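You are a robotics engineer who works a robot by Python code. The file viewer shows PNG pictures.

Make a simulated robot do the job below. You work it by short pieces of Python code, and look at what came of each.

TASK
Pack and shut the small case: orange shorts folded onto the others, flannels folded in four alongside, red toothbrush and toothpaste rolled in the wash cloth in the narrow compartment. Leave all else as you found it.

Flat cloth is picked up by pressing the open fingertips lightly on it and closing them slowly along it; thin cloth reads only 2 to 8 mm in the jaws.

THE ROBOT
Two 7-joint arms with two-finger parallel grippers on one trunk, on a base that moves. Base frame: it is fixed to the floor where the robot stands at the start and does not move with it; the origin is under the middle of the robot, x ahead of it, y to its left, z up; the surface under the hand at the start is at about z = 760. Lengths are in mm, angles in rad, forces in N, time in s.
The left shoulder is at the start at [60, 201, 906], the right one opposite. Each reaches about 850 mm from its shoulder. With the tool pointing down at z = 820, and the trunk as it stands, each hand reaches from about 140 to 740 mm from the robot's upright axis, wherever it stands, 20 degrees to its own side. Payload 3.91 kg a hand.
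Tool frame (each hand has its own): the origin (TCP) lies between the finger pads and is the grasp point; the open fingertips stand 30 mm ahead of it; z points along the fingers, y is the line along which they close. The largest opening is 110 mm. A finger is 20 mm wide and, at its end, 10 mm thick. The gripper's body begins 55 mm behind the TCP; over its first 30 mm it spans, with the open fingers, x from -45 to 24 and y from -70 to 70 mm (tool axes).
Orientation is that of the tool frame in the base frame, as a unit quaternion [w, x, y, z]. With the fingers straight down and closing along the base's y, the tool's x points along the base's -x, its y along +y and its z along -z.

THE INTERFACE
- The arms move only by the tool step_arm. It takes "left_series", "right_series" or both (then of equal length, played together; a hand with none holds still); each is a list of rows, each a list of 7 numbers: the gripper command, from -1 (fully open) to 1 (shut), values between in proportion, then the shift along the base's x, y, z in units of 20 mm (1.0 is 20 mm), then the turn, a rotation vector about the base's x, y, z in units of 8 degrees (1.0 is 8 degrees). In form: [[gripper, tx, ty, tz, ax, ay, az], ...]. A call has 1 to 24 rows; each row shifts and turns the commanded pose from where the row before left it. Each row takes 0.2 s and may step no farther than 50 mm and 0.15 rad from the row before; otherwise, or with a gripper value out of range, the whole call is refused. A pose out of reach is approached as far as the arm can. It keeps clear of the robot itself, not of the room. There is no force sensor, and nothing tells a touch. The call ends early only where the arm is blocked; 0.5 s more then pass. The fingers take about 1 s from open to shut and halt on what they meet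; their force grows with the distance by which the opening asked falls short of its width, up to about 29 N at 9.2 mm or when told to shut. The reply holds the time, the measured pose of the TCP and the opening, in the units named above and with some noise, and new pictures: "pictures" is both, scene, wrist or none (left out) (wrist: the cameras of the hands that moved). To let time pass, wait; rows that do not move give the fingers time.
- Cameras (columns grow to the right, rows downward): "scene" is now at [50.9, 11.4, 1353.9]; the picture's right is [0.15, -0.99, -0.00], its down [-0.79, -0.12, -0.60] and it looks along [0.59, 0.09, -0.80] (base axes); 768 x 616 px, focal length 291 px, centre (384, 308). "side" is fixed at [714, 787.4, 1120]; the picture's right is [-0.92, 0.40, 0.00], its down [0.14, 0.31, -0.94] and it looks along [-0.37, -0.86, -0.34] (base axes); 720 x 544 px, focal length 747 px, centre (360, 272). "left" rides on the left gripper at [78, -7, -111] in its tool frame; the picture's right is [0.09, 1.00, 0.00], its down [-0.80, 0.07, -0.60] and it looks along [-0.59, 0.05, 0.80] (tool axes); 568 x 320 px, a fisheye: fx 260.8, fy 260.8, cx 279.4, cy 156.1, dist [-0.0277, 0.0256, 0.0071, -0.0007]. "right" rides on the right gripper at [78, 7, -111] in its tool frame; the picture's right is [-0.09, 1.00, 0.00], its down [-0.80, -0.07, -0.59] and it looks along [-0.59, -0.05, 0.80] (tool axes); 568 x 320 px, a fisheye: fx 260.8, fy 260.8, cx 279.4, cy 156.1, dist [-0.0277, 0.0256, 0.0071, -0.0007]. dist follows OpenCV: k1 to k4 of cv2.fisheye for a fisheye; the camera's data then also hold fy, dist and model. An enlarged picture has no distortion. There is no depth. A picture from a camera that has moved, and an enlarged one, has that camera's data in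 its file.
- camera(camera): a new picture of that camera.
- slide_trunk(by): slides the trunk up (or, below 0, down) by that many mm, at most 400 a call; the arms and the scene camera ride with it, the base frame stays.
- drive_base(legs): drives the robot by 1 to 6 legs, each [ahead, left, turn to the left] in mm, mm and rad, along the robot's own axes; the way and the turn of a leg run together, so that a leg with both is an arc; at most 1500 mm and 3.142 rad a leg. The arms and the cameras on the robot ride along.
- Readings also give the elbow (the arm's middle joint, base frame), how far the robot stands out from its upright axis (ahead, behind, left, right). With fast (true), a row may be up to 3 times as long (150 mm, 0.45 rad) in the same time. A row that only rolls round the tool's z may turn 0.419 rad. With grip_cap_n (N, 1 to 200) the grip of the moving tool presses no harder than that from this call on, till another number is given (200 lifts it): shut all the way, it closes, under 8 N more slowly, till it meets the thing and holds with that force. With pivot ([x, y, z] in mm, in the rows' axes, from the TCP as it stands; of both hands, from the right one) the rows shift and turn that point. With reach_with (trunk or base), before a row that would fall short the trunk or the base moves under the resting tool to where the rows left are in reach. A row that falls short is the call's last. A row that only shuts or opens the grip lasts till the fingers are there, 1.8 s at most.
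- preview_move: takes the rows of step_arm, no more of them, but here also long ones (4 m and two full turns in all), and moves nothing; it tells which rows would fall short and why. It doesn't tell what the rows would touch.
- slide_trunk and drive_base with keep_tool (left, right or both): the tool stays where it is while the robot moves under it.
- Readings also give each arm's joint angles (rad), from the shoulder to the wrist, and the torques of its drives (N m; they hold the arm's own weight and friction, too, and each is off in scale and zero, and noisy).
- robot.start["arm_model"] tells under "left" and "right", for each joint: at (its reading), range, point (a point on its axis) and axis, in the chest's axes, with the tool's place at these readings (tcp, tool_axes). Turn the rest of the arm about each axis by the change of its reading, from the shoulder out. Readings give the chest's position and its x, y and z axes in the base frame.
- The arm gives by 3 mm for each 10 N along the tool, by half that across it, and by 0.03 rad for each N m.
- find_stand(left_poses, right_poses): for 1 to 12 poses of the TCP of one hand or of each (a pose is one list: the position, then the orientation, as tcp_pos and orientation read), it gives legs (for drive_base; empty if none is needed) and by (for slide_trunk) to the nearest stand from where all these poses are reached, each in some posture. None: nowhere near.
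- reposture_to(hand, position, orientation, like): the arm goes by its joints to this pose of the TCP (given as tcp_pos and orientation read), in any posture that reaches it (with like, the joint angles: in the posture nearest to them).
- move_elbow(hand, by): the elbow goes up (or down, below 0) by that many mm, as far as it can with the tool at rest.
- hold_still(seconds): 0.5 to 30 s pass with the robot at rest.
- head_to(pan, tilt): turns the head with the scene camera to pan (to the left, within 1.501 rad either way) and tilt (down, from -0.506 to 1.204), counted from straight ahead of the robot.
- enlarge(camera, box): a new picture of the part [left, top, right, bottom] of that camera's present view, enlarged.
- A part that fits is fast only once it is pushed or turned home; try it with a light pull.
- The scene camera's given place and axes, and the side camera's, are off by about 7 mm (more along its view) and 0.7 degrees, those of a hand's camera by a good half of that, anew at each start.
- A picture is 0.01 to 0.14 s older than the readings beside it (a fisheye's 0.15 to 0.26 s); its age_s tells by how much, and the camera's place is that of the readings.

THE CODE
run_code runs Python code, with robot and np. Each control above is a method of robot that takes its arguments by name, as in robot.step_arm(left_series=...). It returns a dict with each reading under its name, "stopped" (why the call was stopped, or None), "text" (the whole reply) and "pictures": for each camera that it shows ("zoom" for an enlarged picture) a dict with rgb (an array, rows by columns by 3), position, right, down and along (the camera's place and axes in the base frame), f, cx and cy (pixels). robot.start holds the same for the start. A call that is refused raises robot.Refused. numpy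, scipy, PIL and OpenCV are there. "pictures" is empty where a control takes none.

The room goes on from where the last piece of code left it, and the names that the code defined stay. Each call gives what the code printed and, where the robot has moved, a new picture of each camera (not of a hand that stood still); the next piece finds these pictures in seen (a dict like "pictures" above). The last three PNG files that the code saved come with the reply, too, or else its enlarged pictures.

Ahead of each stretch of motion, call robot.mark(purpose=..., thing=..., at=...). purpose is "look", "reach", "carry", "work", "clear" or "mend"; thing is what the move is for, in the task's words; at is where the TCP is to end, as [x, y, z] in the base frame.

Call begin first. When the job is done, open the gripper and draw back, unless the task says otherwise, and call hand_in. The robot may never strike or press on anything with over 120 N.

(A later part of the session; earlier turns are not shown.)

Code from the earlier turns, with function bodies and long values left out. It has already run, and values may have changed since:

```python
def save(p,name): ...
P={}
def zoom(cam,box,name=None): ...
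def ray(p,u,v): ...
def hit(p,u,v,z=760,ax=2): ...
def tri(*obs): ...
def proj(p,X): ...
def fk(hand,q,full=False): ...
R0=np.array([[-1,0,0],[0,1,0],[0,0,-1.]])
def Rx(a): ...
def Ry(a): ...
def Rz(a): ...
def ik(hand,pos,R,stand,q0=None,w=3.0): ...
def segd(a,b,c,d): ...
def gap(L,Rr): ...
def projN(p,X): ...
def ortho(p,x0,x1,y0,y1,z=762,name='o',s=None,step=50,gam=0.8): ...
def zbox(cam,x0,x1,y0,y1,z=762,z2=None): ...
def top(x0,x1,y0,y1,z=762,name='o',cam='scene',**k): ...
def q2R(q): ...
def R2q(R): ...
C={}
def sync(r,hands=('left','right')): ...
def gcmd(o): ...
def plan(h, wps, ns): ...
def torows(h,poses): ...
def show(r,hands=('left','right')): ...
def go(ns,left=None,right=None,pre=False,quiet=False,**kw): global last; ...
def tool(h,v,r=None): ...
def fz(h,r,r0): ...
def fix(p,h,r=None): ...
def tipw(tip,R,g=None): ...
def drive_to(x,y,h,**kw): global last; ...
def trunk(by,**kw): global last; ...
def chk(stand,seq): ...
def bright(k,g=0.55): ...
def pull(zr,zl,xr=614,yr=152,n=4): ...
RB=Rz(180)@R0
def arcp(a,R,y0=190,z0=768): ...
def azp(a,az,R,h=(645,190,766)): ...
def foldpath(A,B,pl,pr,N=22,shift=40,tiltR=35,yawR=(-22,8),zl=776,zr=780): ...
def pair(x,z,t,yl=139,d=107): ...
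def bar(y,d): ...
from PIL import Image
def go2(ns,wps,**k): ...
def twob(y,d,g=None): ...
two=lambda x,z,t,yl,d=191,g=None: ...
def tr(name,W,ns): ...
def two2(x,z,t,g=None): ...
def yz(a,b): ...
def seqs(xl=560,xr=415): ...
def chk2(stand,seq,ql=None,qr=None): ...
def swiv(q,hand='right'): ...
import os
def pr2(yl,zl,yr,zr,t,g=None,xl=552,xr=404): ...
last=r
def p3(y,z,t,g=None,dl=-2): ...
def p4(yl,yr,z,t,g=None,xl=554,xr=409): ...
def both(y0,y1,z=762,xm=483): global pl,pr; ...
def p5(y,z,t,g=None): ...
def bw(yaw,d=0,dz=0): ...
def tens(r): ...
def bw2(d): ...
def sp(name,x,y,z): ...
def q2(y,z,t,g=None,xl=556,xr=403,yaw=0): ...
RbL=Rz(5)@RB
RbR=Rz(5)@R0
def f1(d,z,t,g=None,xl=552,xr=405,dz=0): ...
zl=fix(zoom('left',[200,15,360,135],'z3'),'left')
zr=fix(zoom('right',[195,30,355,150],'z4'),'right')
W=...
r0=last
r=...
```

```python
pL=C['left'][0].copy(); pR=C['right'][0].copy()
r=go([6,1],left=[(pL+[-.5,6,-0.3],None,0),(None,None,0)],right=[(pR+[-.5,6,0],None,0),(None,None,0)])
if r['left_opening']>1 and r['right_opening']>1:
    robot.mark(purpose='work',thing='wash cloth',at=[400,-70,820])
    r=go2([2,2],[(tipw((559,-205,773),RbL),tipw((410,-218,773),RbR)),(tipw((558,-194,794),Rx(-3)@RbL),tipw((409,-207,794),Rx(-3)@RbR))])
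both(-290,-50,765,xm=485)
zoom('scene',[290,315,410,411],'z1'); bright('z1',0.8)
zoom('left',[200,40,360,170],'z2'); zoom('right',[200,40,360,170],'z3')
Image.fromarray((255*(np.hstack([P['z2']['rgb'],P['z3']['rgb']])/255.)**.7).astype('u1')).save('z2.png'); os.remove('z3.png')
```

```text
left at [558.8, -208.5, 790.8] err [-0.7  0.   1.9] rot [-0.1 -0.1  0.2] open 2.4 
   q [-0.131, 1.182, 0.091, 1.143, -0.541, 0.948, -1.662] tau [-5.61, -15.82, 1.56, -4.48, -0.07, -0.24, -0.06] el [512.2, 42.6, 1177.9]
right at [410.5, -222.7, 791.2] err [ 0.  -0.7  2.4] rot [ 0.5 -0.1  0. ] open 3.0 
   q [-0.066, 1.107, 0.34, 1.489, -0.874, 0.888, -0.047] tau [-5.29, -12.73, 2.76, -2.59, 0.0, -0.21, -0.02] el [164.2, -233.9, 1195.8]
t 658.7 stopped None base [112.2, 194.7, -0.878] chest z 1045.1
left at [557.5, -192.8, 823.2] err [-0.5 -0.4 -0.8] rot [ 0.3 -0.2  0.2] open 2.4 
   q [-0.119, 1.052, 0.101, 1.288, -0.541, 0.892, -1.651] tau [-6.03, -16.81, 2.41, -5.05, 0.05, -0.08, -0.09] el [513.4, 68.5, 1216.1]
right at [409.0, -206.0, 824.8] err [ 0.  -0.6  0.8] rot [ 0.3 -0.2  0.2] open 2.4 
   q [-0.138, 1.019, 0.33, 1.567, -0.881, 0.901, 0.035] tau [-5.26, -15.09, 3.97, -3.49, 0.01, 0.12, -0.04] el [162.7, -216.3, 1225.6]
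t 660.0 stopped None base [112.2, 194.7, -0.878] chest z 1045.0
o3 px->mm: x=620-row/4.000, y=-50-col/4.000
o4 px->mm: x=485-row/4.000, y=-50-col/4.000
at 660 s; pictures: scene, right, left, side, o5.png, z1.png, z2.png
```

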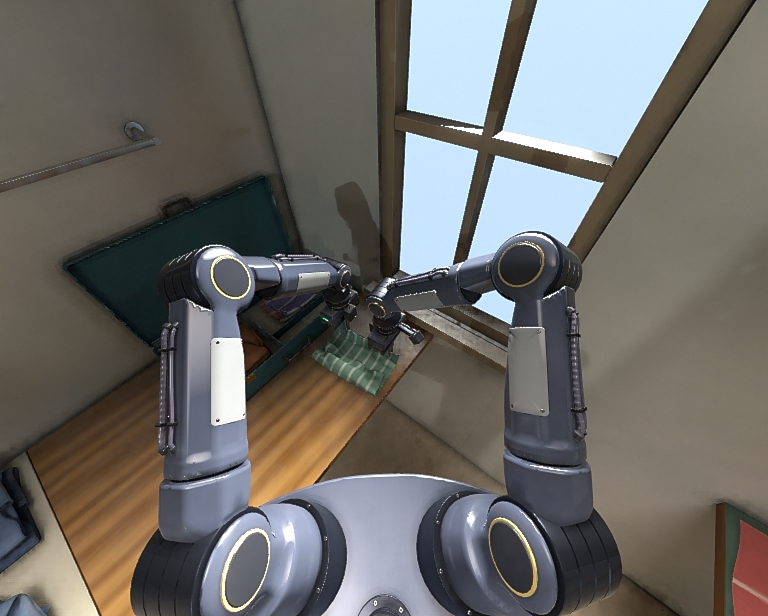

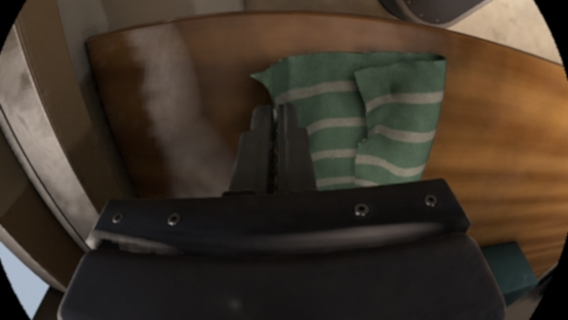

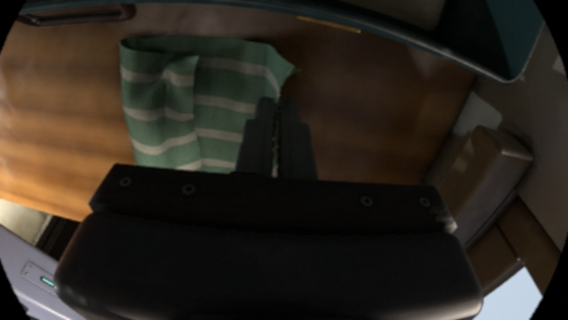

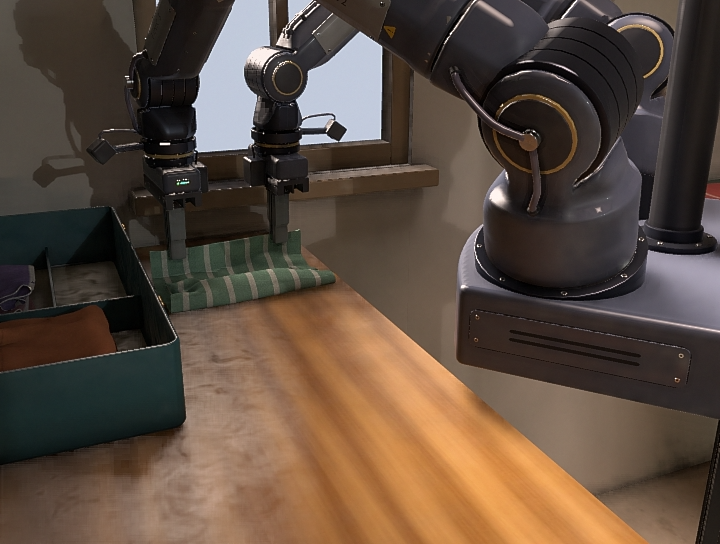

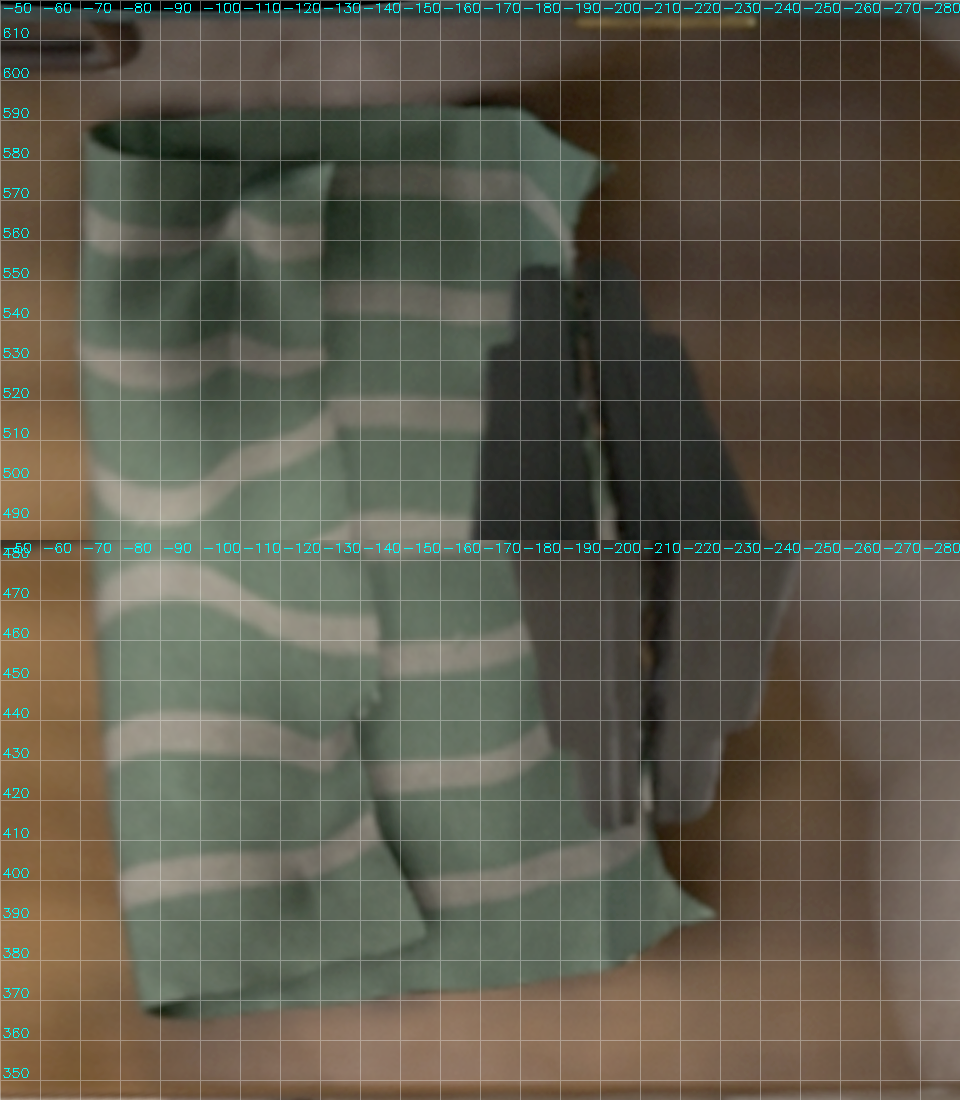

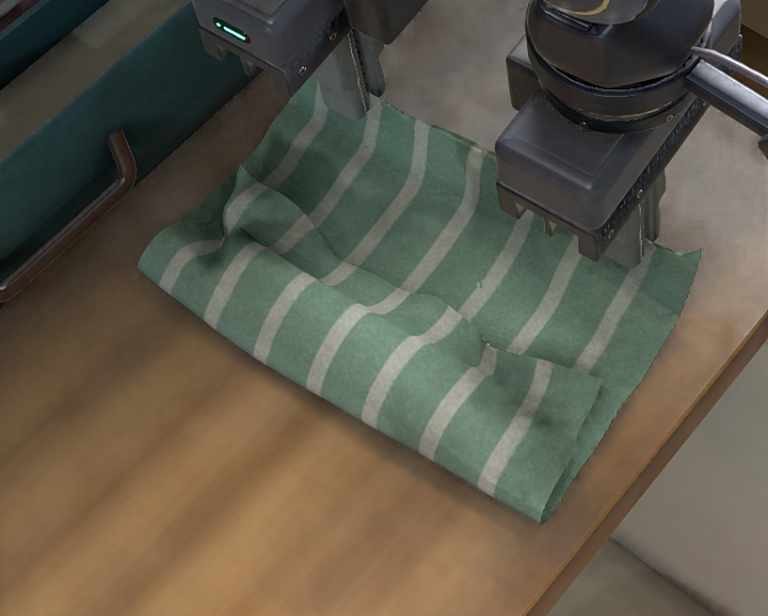

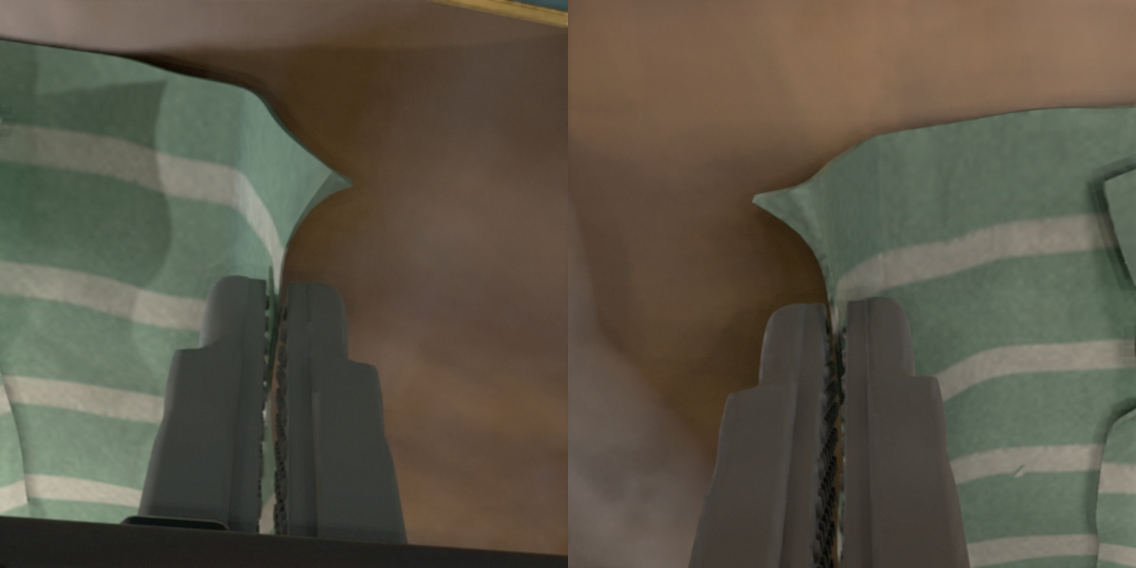

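```python
def f2(d,h,t,g=None):
    k=(d+88)*np.tan(np.radians(4.5))
    return tipw((558-k,-107+d,762+h),Rx(t)@RbL,g),tipw((409-k,-119+d,762+h),Rx(t)@RbR,g)
W=[f2(-62,62,-7),f2(-30,79,-12),f2(5,77,-17),f2(33,56,-22),f2(51,31,-25)]
go2([2,2,2,2,3],W,pre=True)
r=go2([2,2,2,2,3],W); print(r['stands out'])
zoom('side',[130,225,380,400],'a7'); bright('a7',0.6)
zoom('scene',[290,315,410,411],'z1'); bright('z1',0.8)
zl=fix(zoom('left',[220,15,400,150],'z3'),'left'); zr=fix(zoom('right',[155,30,335,165],'z4'),'right')
Image.fromarray((255*(np.hstack([P['z3']['rgb'],P['z4']['rgb']])/255.)**0.6).astype('u1')).save('z3.png'); os.remove('z4.png')
```

```text
left max step 21.1 mm 0.044 rad
right max step 21.4 mm 0.044 rad
every row is in reach
left at [547.2, -42.1, 820.4] err [0.1 1.2 0.2] rot [-0.1  0.2 -0.2] open 2.4 
   q [0.201, 0.679, 0.08, 2.059, -0.649, 0.091, -1.751] tau [-3.66, -12.7, 2.2, -2.74, 0.02, -0.52, -0.06] el [539.5, 202.2, 1276.5]
right at [398.3, -55.8, 820.5] err [ 0.2 -0.5  0.3] rot [ 0.3 -0.1 -0.3] open 2.4 
   q [-0.716, 1.086, 0.169, 1.82, -1.148, 0.93, 0.831] tau [-3.39, -14.03, 1.96, -3.05, -0.33, 0.35, -0.04] el [239.5, -71.9, 1258.6]
t 662.6 stopped None base [112.2, 194.7, -0.878] chest z 1044.3
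[497.0, 287.0, 402.0, 298.0]
at 663 s; pictures: scene, right, left, side, a7.png, z1.png, z3.png
```

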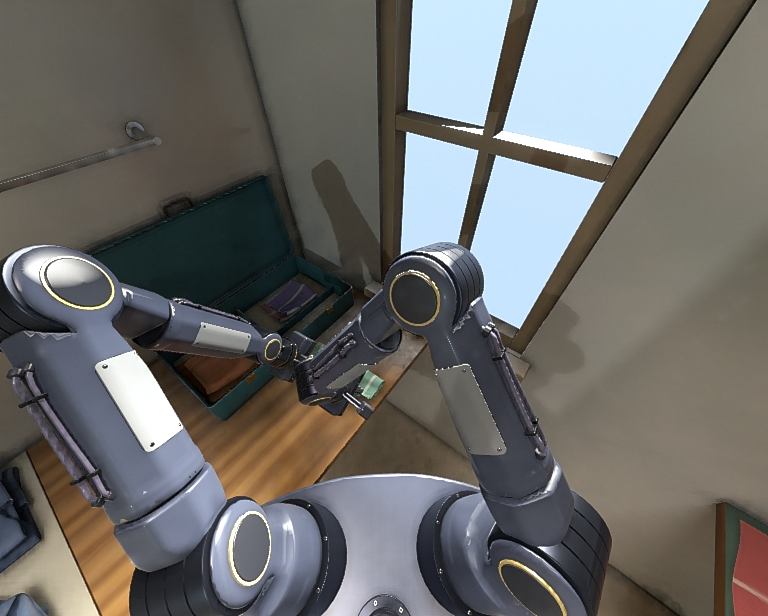

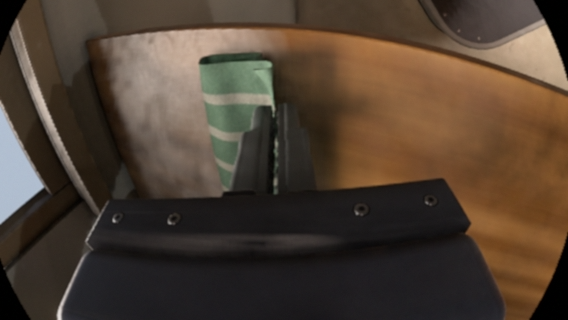

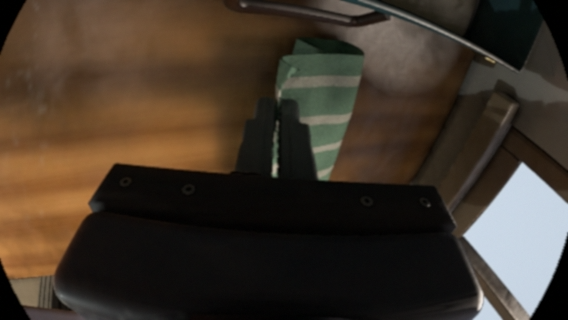

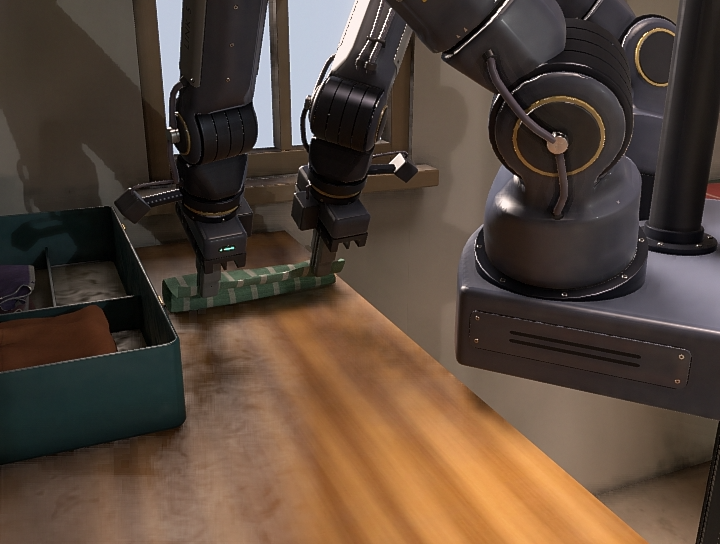

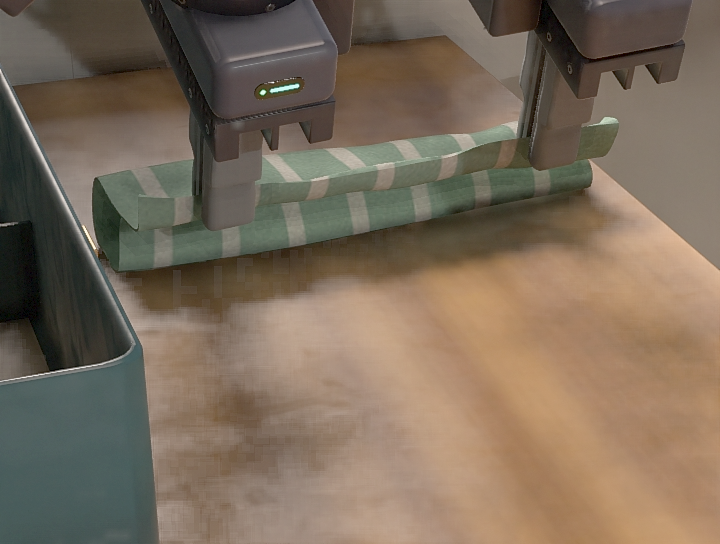

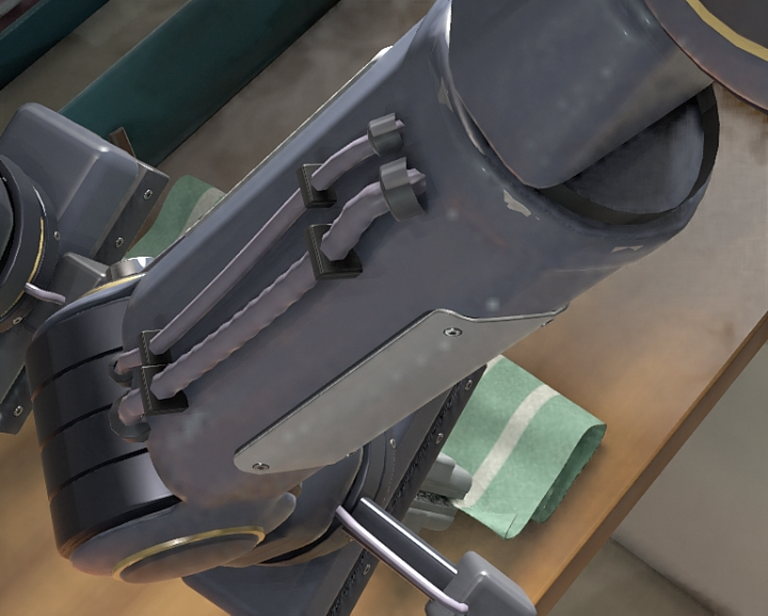

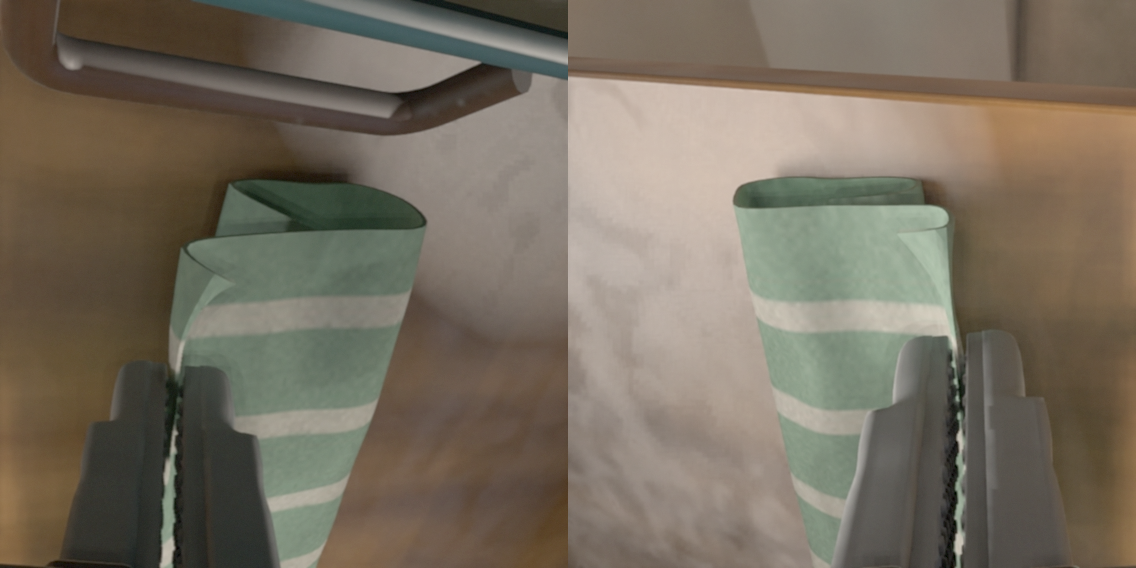

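```python
print('near right fold',tri(('z1',605,427),(zr,167,200)))
print('far right fold',tri(('z1',187,176),(zl,425,222)),tri(('a7',94,180),(zl,425,222)))
print('L right side',[hit(zl,*uv,780).round(0) for uv in [(408,300),(378,410),(345,485),(322,555)]])
print('R right side',[hit(zr,*uv,780).round(0) for uv in [(182,300),(207,400),(226,485),(243,560)]])
print('left loop',tri(('a7',119,268),(zl,230,184)),tri(('a7',590,185),(zr,353,183)))
```

```text
near right fold (array([ 373. , -147.8,  769.3]), [2.4, 2.4])
far right fold (array([ 589.9, -120.5,  787.3]), [4.3, 4.3]) (array([ 591.8, -111.5,  790.6]), [2.6, 2.6])
L right side [array([ 567., -127.,  780.]), array([ 532., -131.,  780.]), array([ 505., -130.,  780.]), array([ 474., -131.,  780.])]
R right side [array([ 398., -140.,  780.]), array([ 430., -138.,  780.]), array([ 461., -137.,  780.]), array([ 494., -135.,  780.])]
left loop (array([590.2, -74. , 763.5]), [2.5, 2.5]) (array([368.9, -97.2, 758.6]), [0.7, 0.7])
at 663 s; pictures: none, as the robot has not moved
```

```python
r=go2([3],[f2(64,26,-25)],quiet=True)
robot.mark(purpose='clear',thing='wash cloth',at=[335,-70,880])
W=[f2(78,21,-25,30),f2(96,16,-22,32),f2(114,15,-17,32),f2(122,42,-9,40)]
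r=go2([3,2,2,2],W,quiet=True)
r=go([5],left=[tipw((530,-45,835),RbL,76)],right=[tipw((320,-60,850),R0,46)]); print(r['stands out'])
zoom('side',[130,225,380,400],'a7'); bright('a7',0.6)
top(345,630,-190,10,772,'a1',step=10)
pl=fix(robot.camera(camera='left')['pictures']['left'],'left')
ortho(pl,420,620,-180,10,772,'a4',step=10,s=4.5,gam=0.6)
```

```text
left at [529.0, -45.7, 865.7] err [-1.  -0.7  0.7] rot [0.1 0.1 0. ] open 75.9 
   q [-0.112, 0.667, 0.003, 1.854, -0.532, 0.738, -1.648] tau [-4.29, -12.45, 1.72, -4.03, -0.02, -0.1, -0.05] el [496.6, 161.5, 1301.5]
right at [321.2, -59.9, 880.8] err [1.2 0.1 0.8] rot [-0.1 -0.2  0.2] open 45.8 
   q [-0.276, 0.738, 0.445, 2.079, -0.845, 0.808, 0.497] tau [-3.55, -10.8, 2.8, -3.29, 0.02, 0.04, 0.0] el [118.3, -162.6, 1299.0]
t 669.0 stopped None base [112.2, 194.7, -0.878] chest z 1044.3
[511.0, 287.0, 336.0, 306.0]
a1 px->mm: x=630-row/3.158, y=10-col/3.158
a4 px->mm: x=620-row/4.500, y=10-col/4.500
at 669 s; pictures: scene, right, left, side, a7.png, a1.png, a4.png
```

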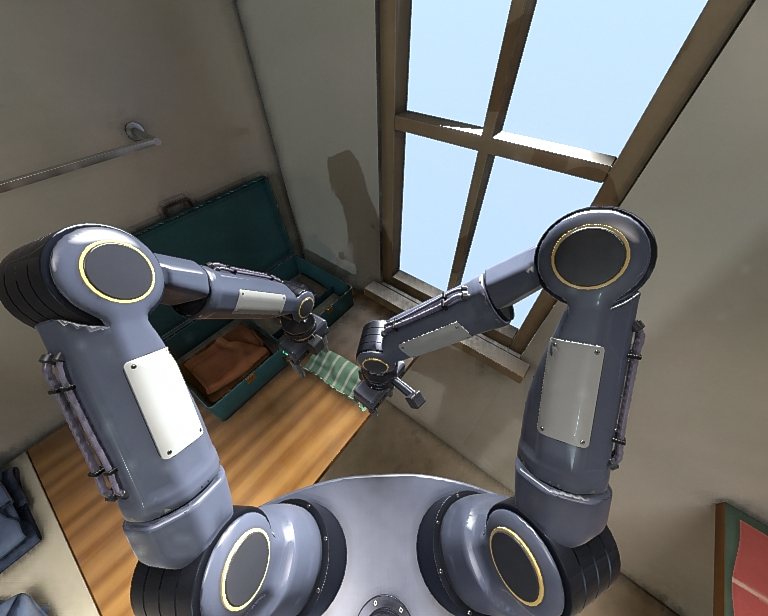

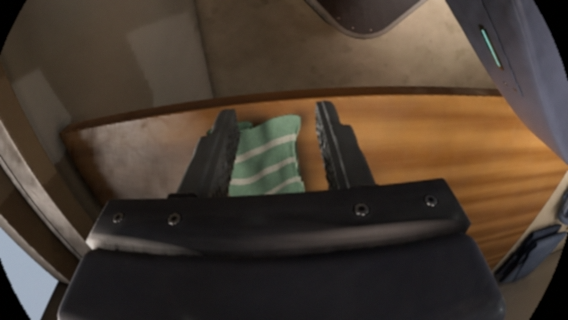

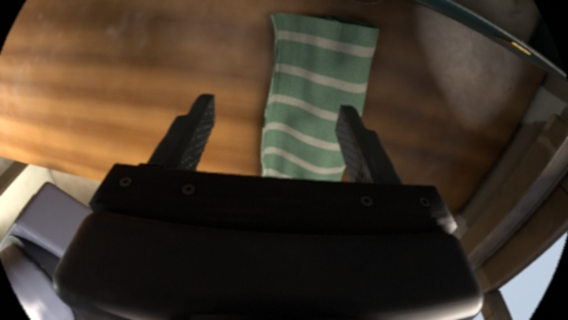

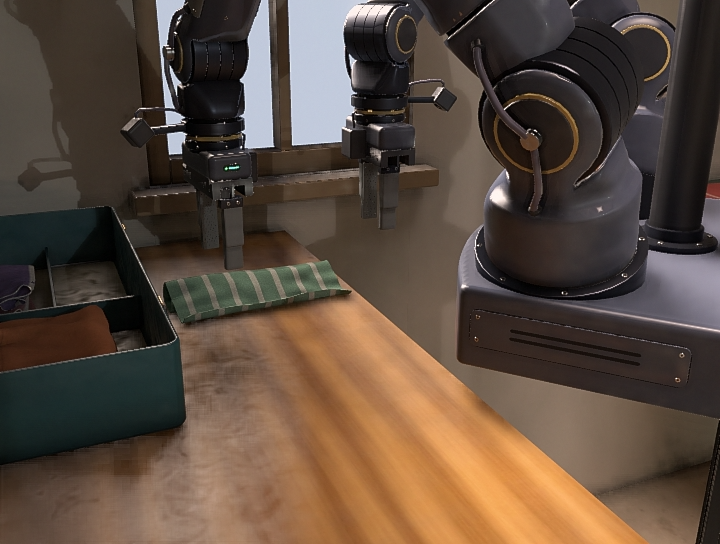

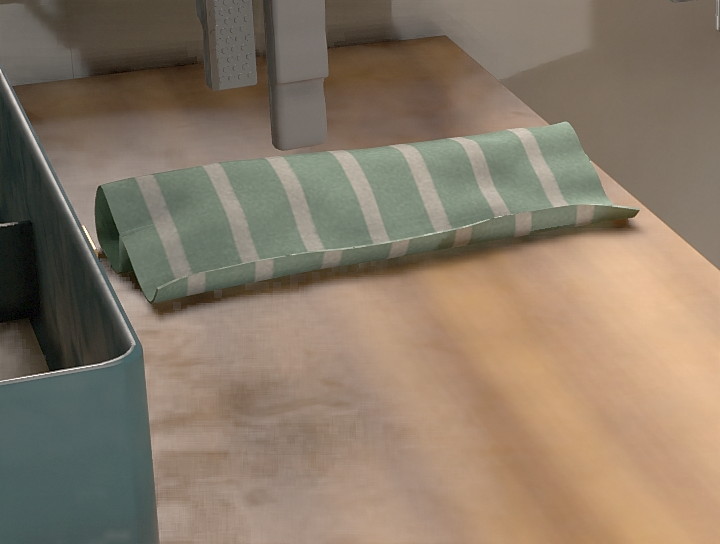

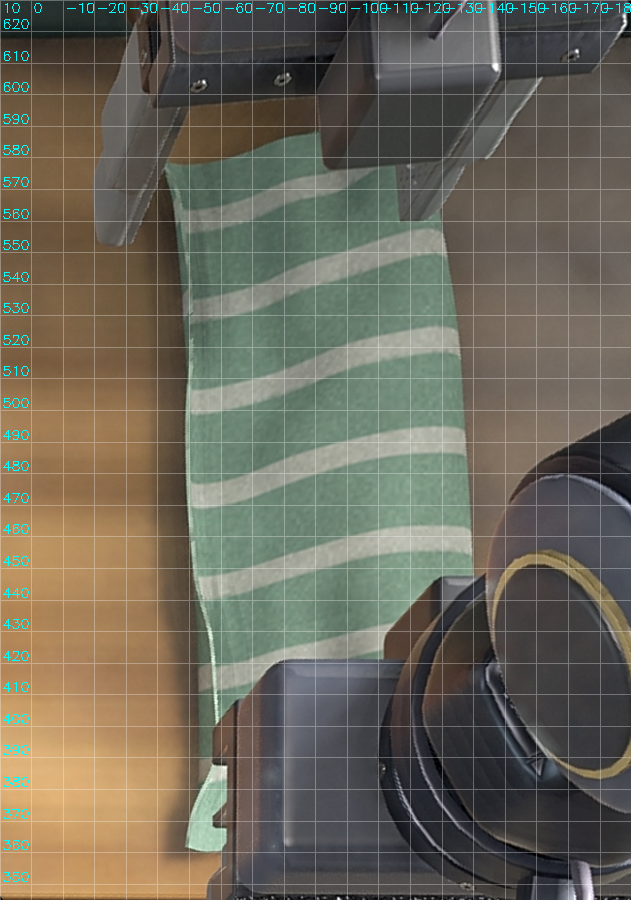

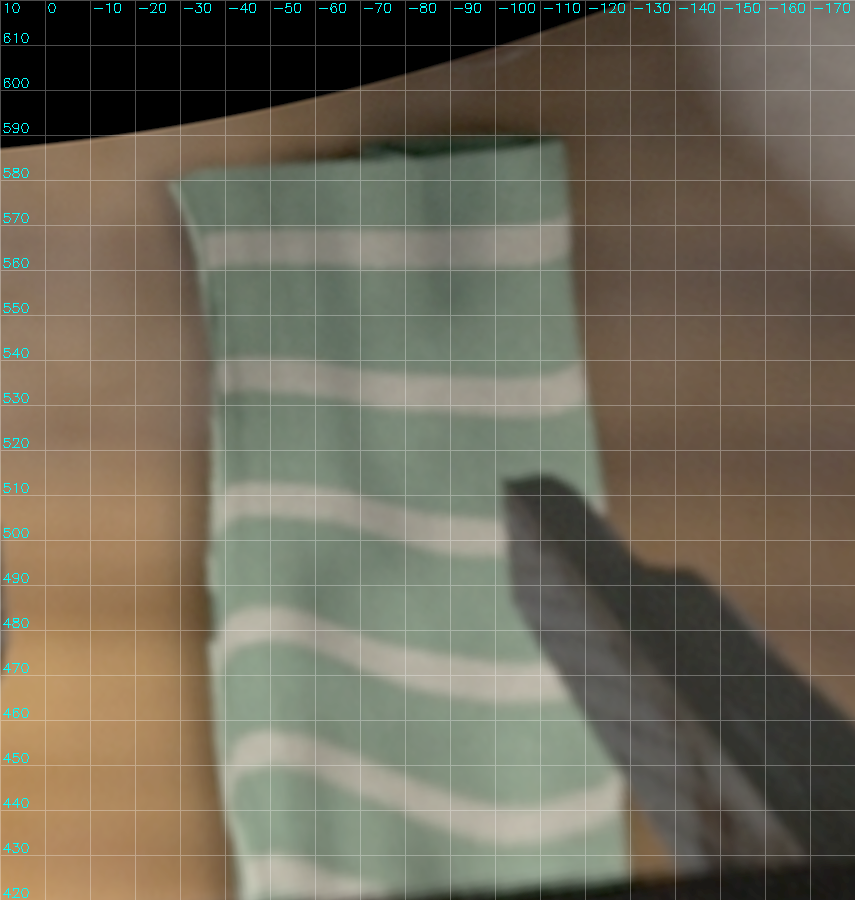

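```python
top(600,760,-330,-20,842,'a1',step=10)
top(600,760,-330,-20,802,'a5',step=10)
zl=zoom('left',[130,80,240,190],'z3'); bright('z3',0.5)
Rm=q2R(last['left_orientation']); tcp=np.array(last['left_tcp_pos'])
zlf=fix(zl,'left')
def toolpt(p,u,v,xt=10):
    o,d=ray(p,u,v); o=Rm.T@(o-tcp); d=Rm.T@d; return (o+d*(xt-o[0])/d[0]).round(1)
```

```text
a1 px->mm: x=760-row/3.226, y=-20-col/3.226
a5 px->mm: x=760-row/3.226, y=-20-col/3.226
at 669 s; pictures: a1.png, a5.png, z3.png
```

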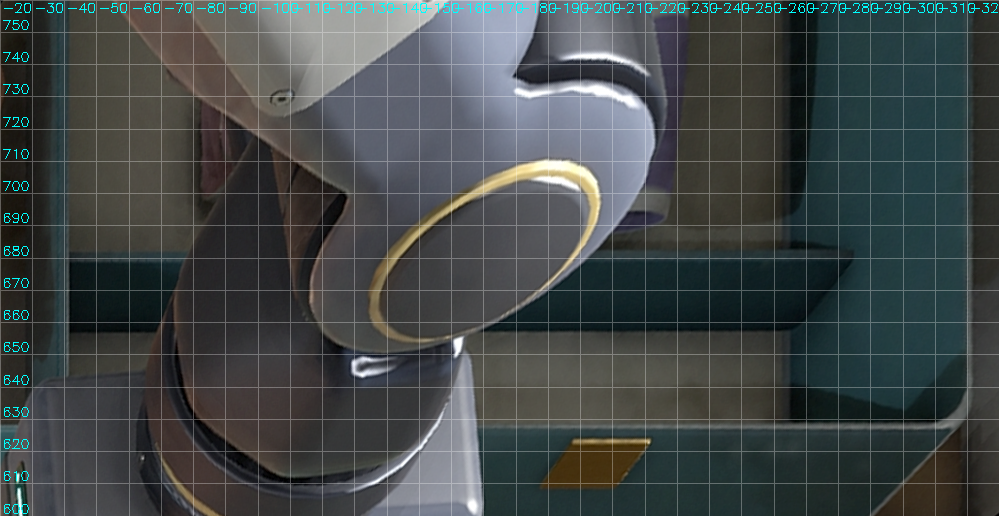

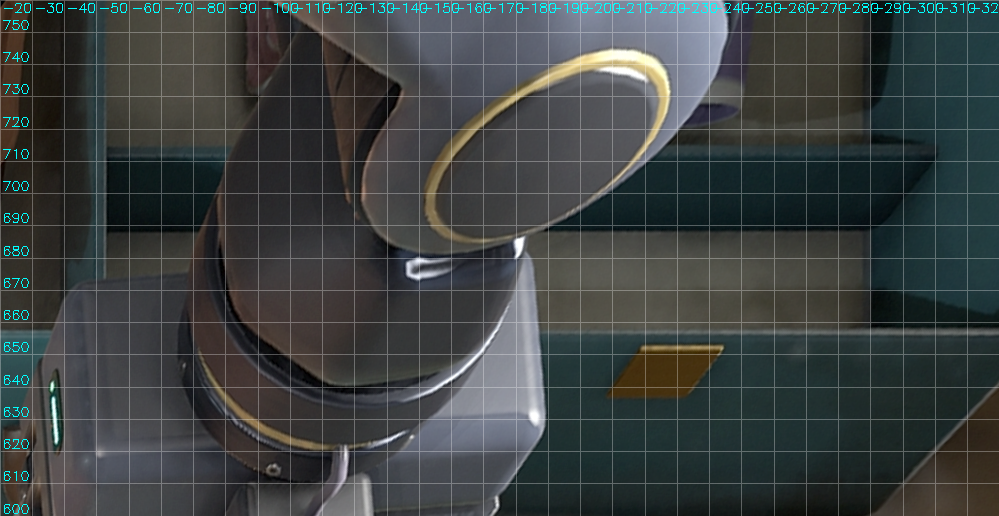

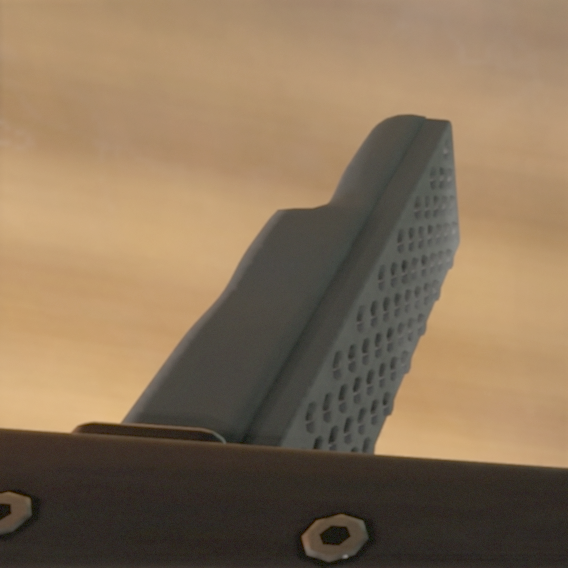

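```python
for nm,uv in [('tip in',(451,121)),('tip out',(378,125)),('step low',(328,205)),('step out',(278,210)),('mid out',(225,295)),('top out',(125,420)),('top in',(282,445)),('mid in',(375,270))]:
    print(nm,toolpt(zlf,*uv))
```

```text
tip in [ 10.  -41.9  26.2]
tip out [ 10.  -50.8  23. ]
step low [ 10.  -50.6  -0.2]
step out [ 10.  -55.6  -2.3]
mid out [ 10.  -54.7 -20.7]
top out [ 10.  -55.6 -41.2]
top in [ 10.  -41.8 -43.1]
mid in [ 10.  -41.6 -13.8]
at 669 s; pictures: none, as the robot has not moved
```

```python
RG=Rz(4.5)@RB
robot.mark(purpose='reach',thing='wash cloth roll',at=[478,-99,795])
Lw=[tipw((480,-96,803),RG,69),tipw((478,-98.5,764.8),RG,69)]
Rw=[tipw((295,-110,858),R0,60),tipw((285,-125,860),R0,60)]
go([4,4],left=Lw,right=Rw,pre=True)
r0=last
r=go([4,4],left=Lw,right=Rw); print(r['stands out'])
zoom('side',[130,225,380,400],'a7'); bright('a7',0.6)
zoom('scene',[295,330,395,410],'z1'); bright('z1',0.8)
zl=fix(zoom('left',[170,0,390,180],'z3'),'left'); bright('z3',0.6)
```

```text
left max step 26.8 mm 0.002 rad
right max step 18.2 mm 0.000 rad
every row is in reach
left at [476.7, -98.2, 794.5] err [-1.3  0.3 -0.3] rot [ 0.  -0.1  0.1] open 68.6 
   q [-0.243, 0.929, -0.03, 1.768, -0.583, 0.606, -1.452] tau [-4.63, -14.18, 1.52, -3.55, 0.0, -0.07, -0.03] el [482.2, 81.0, 1259.3]
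right at [283.7, -126.1, 888.9] err [-1.3 -1.1 -1.1] rot [ 0.2 -0.1  0.1] open 59.6 
   q [-0.073, 0.618, 0.44, 2.108, -0.812, 0.817, 0.257] tau [-3.95, -9.75, 2.59, -3.27, -0.03, 0.0, -0.03] el [58.6, -180.3, 1307.3]
t 671.6 stopped None base [112.2, 194.7, -0.878] chest z 1044.3
[518.0, 287.0, 288.0, 355.0]
at 672 s; pictures: scene, right, left, side, a7.png, z1.png, z3.png
```

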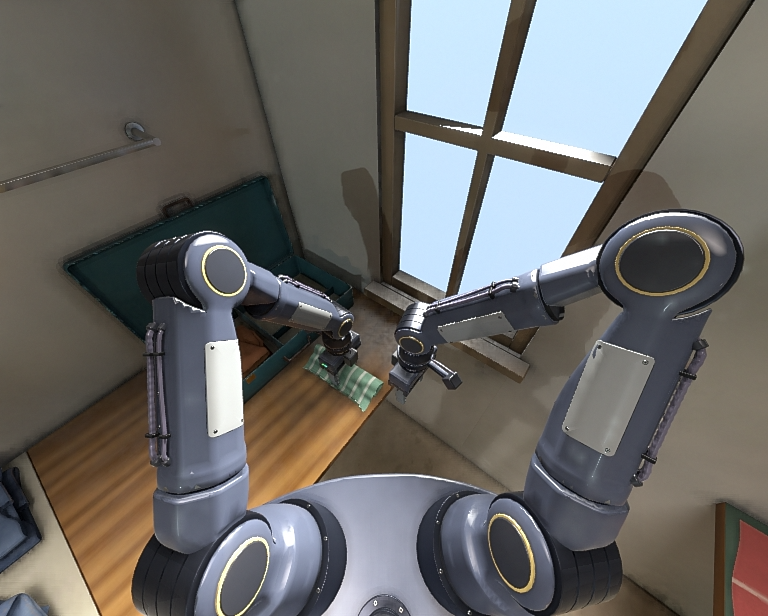

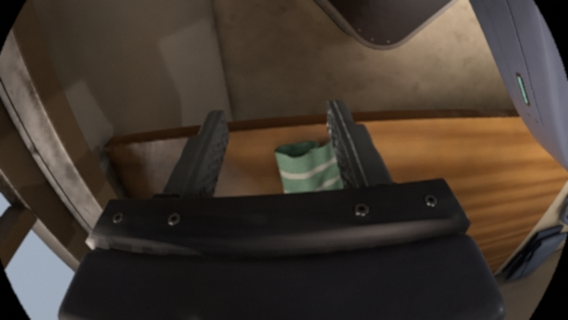

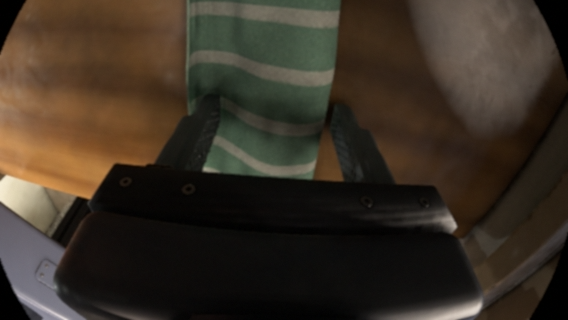

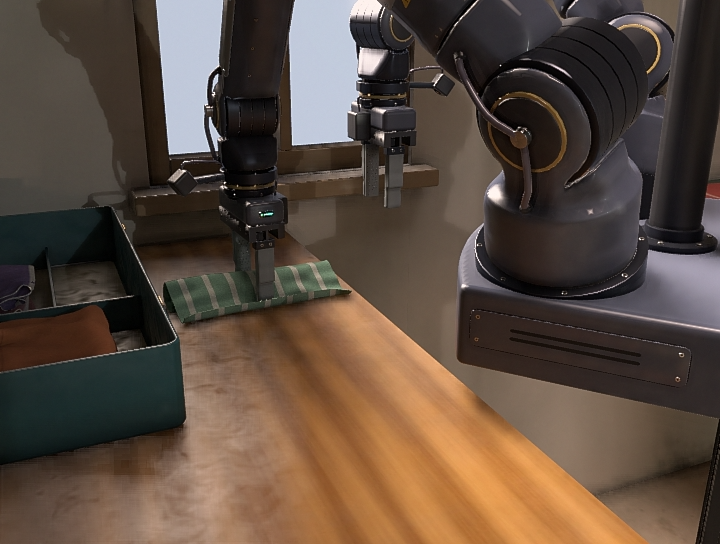

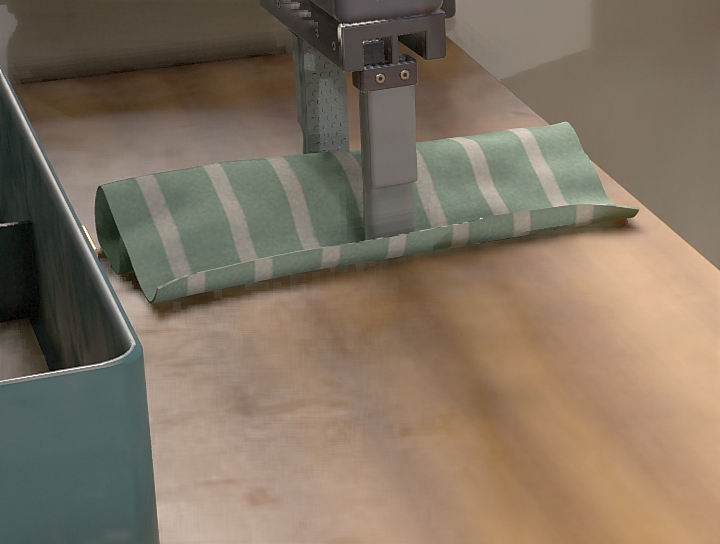

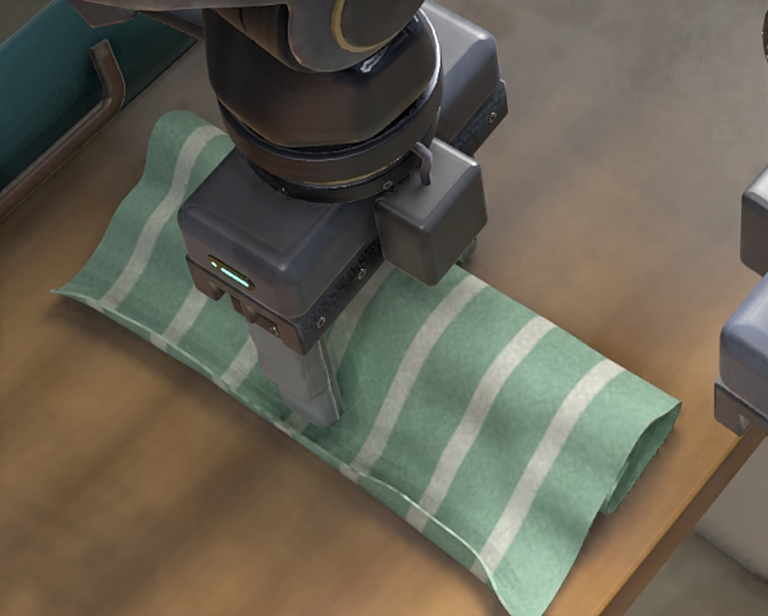

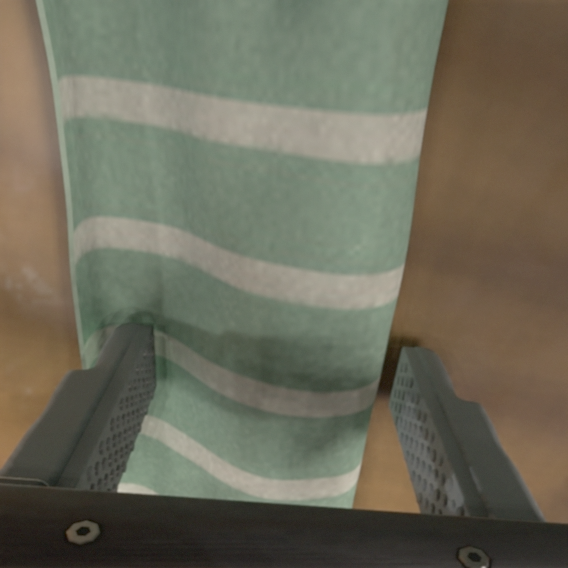

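```python
r=go([1],left=[(None,None,0)],grip_cap_n=6,quiet=True); print(r['left_opening'],r['t'])
r1=r
r=robot.hold_still(seconds=0.5); last=r; print(r['left_opening'],r['t'],r['left_tcp_pos'])
zoom('side',[130,225,380,400],'a7'); bright('a7',0.6)
zoom('scene',[295,330,395,410],'z1'); bright('z1',0.8)
zl=fix(zoom('left',[170,0,390,180],'z3'),'left'); bright('z3',0.6)
```

```text
31.9 675.3
32.0 675.9 [476.3, -98.4, 794.7]
at 678 s; pictures: scene, left, side, a7.png, z1.png, z3.png
```

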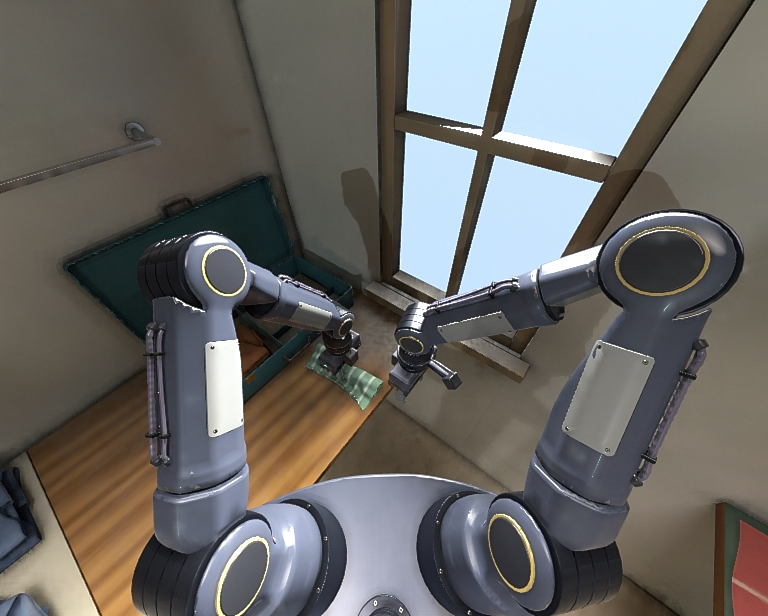

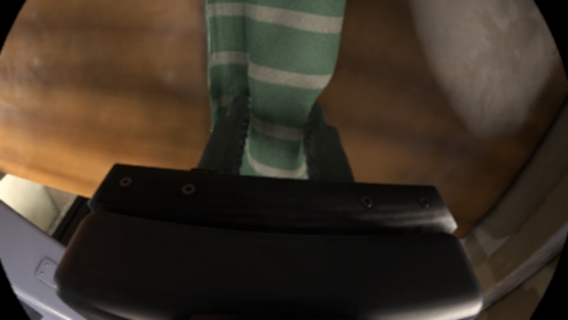

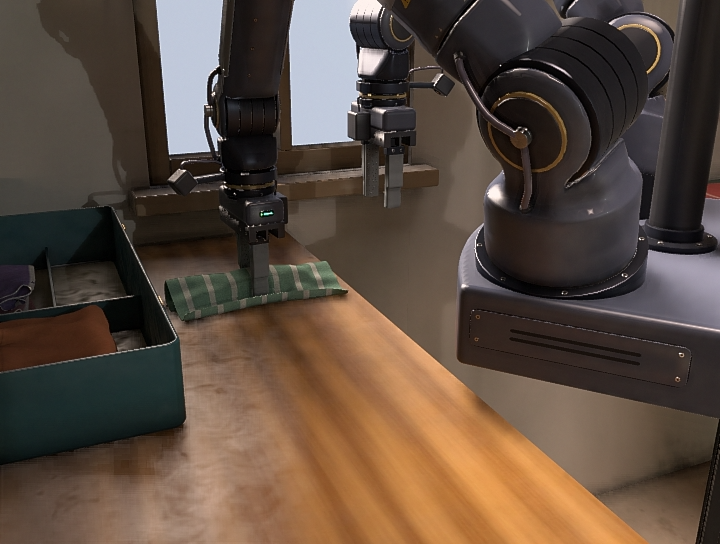

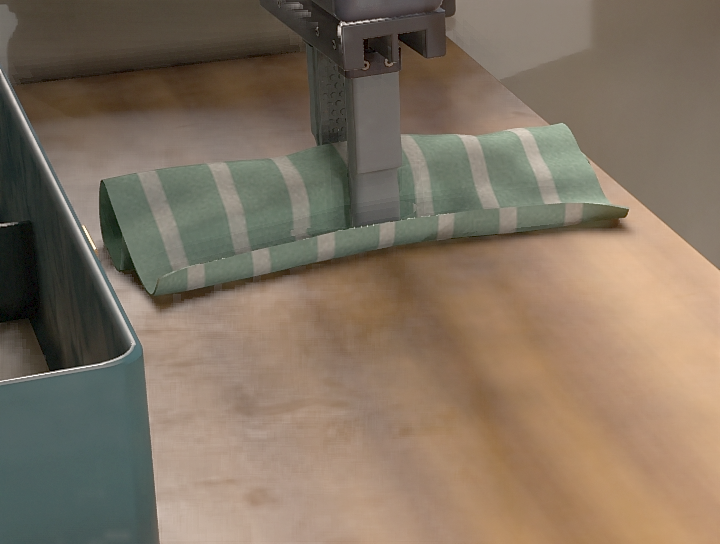

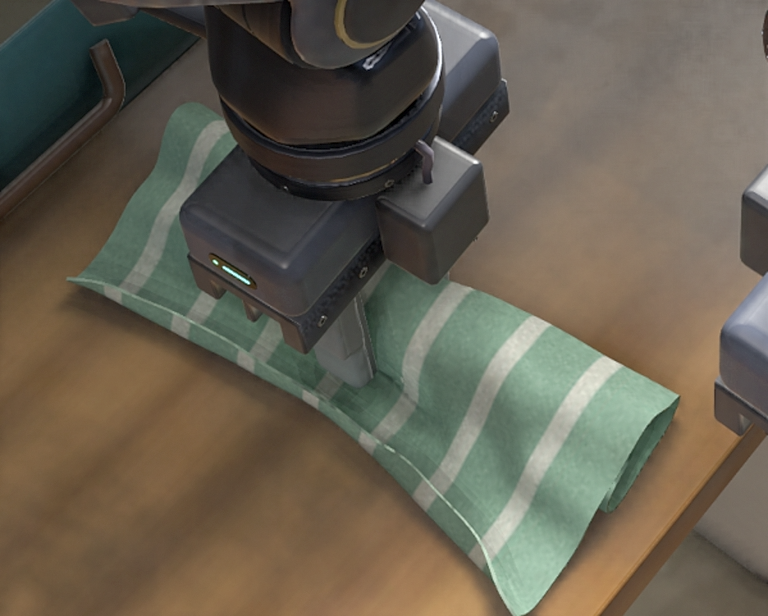

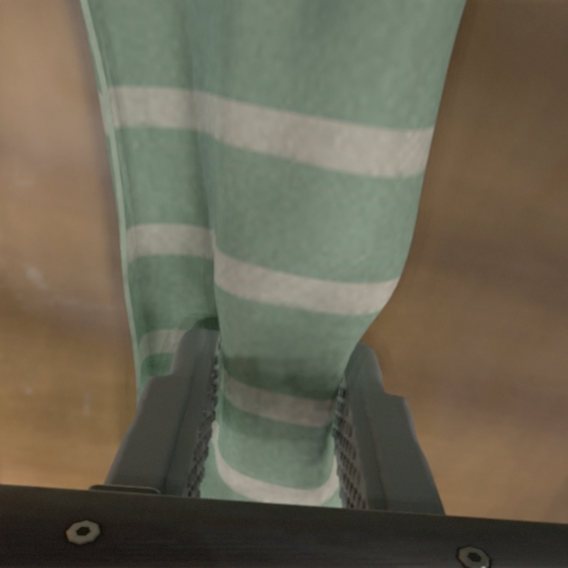

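```python
robot.mark(purpose='carry',thing='wash cloth roll',at=[672,-174,799])
r=go([3,4],left=[tipw((474,-99,785),RG),tipw((468,-104,850),Rz(9)@RB)])
zoom('side',[130,160,380,350],'a7'); bright('a7',0.6)
zoom('scene',[300,315,410,403],'z1'); bright('z1',0.8)
zr=fix(zoom('right',[250,110,370,200],'z4'),'right'); bright('z4',0.6)
```

```text
left at [467.5, -105.4, 880.4] err [-0.5 -1.4  0.4] rot [0.2 0.1 0.1] open 32.4 
   q [-0.293, 0.747, 0.031, 1.759, -0.496, 0.817, -1.417] tau [-4.33, -12.56, 1.47, -4.86, 0.0, -0.06, -0.08] el [465.8, 123.1, 1300.6]
t 679.9 stopped None base [112.2, 194.7, -0.878] chest z 1044.3
at 680 s; pictures: scene, left, side, a7.png, z1.png, z4.png
```

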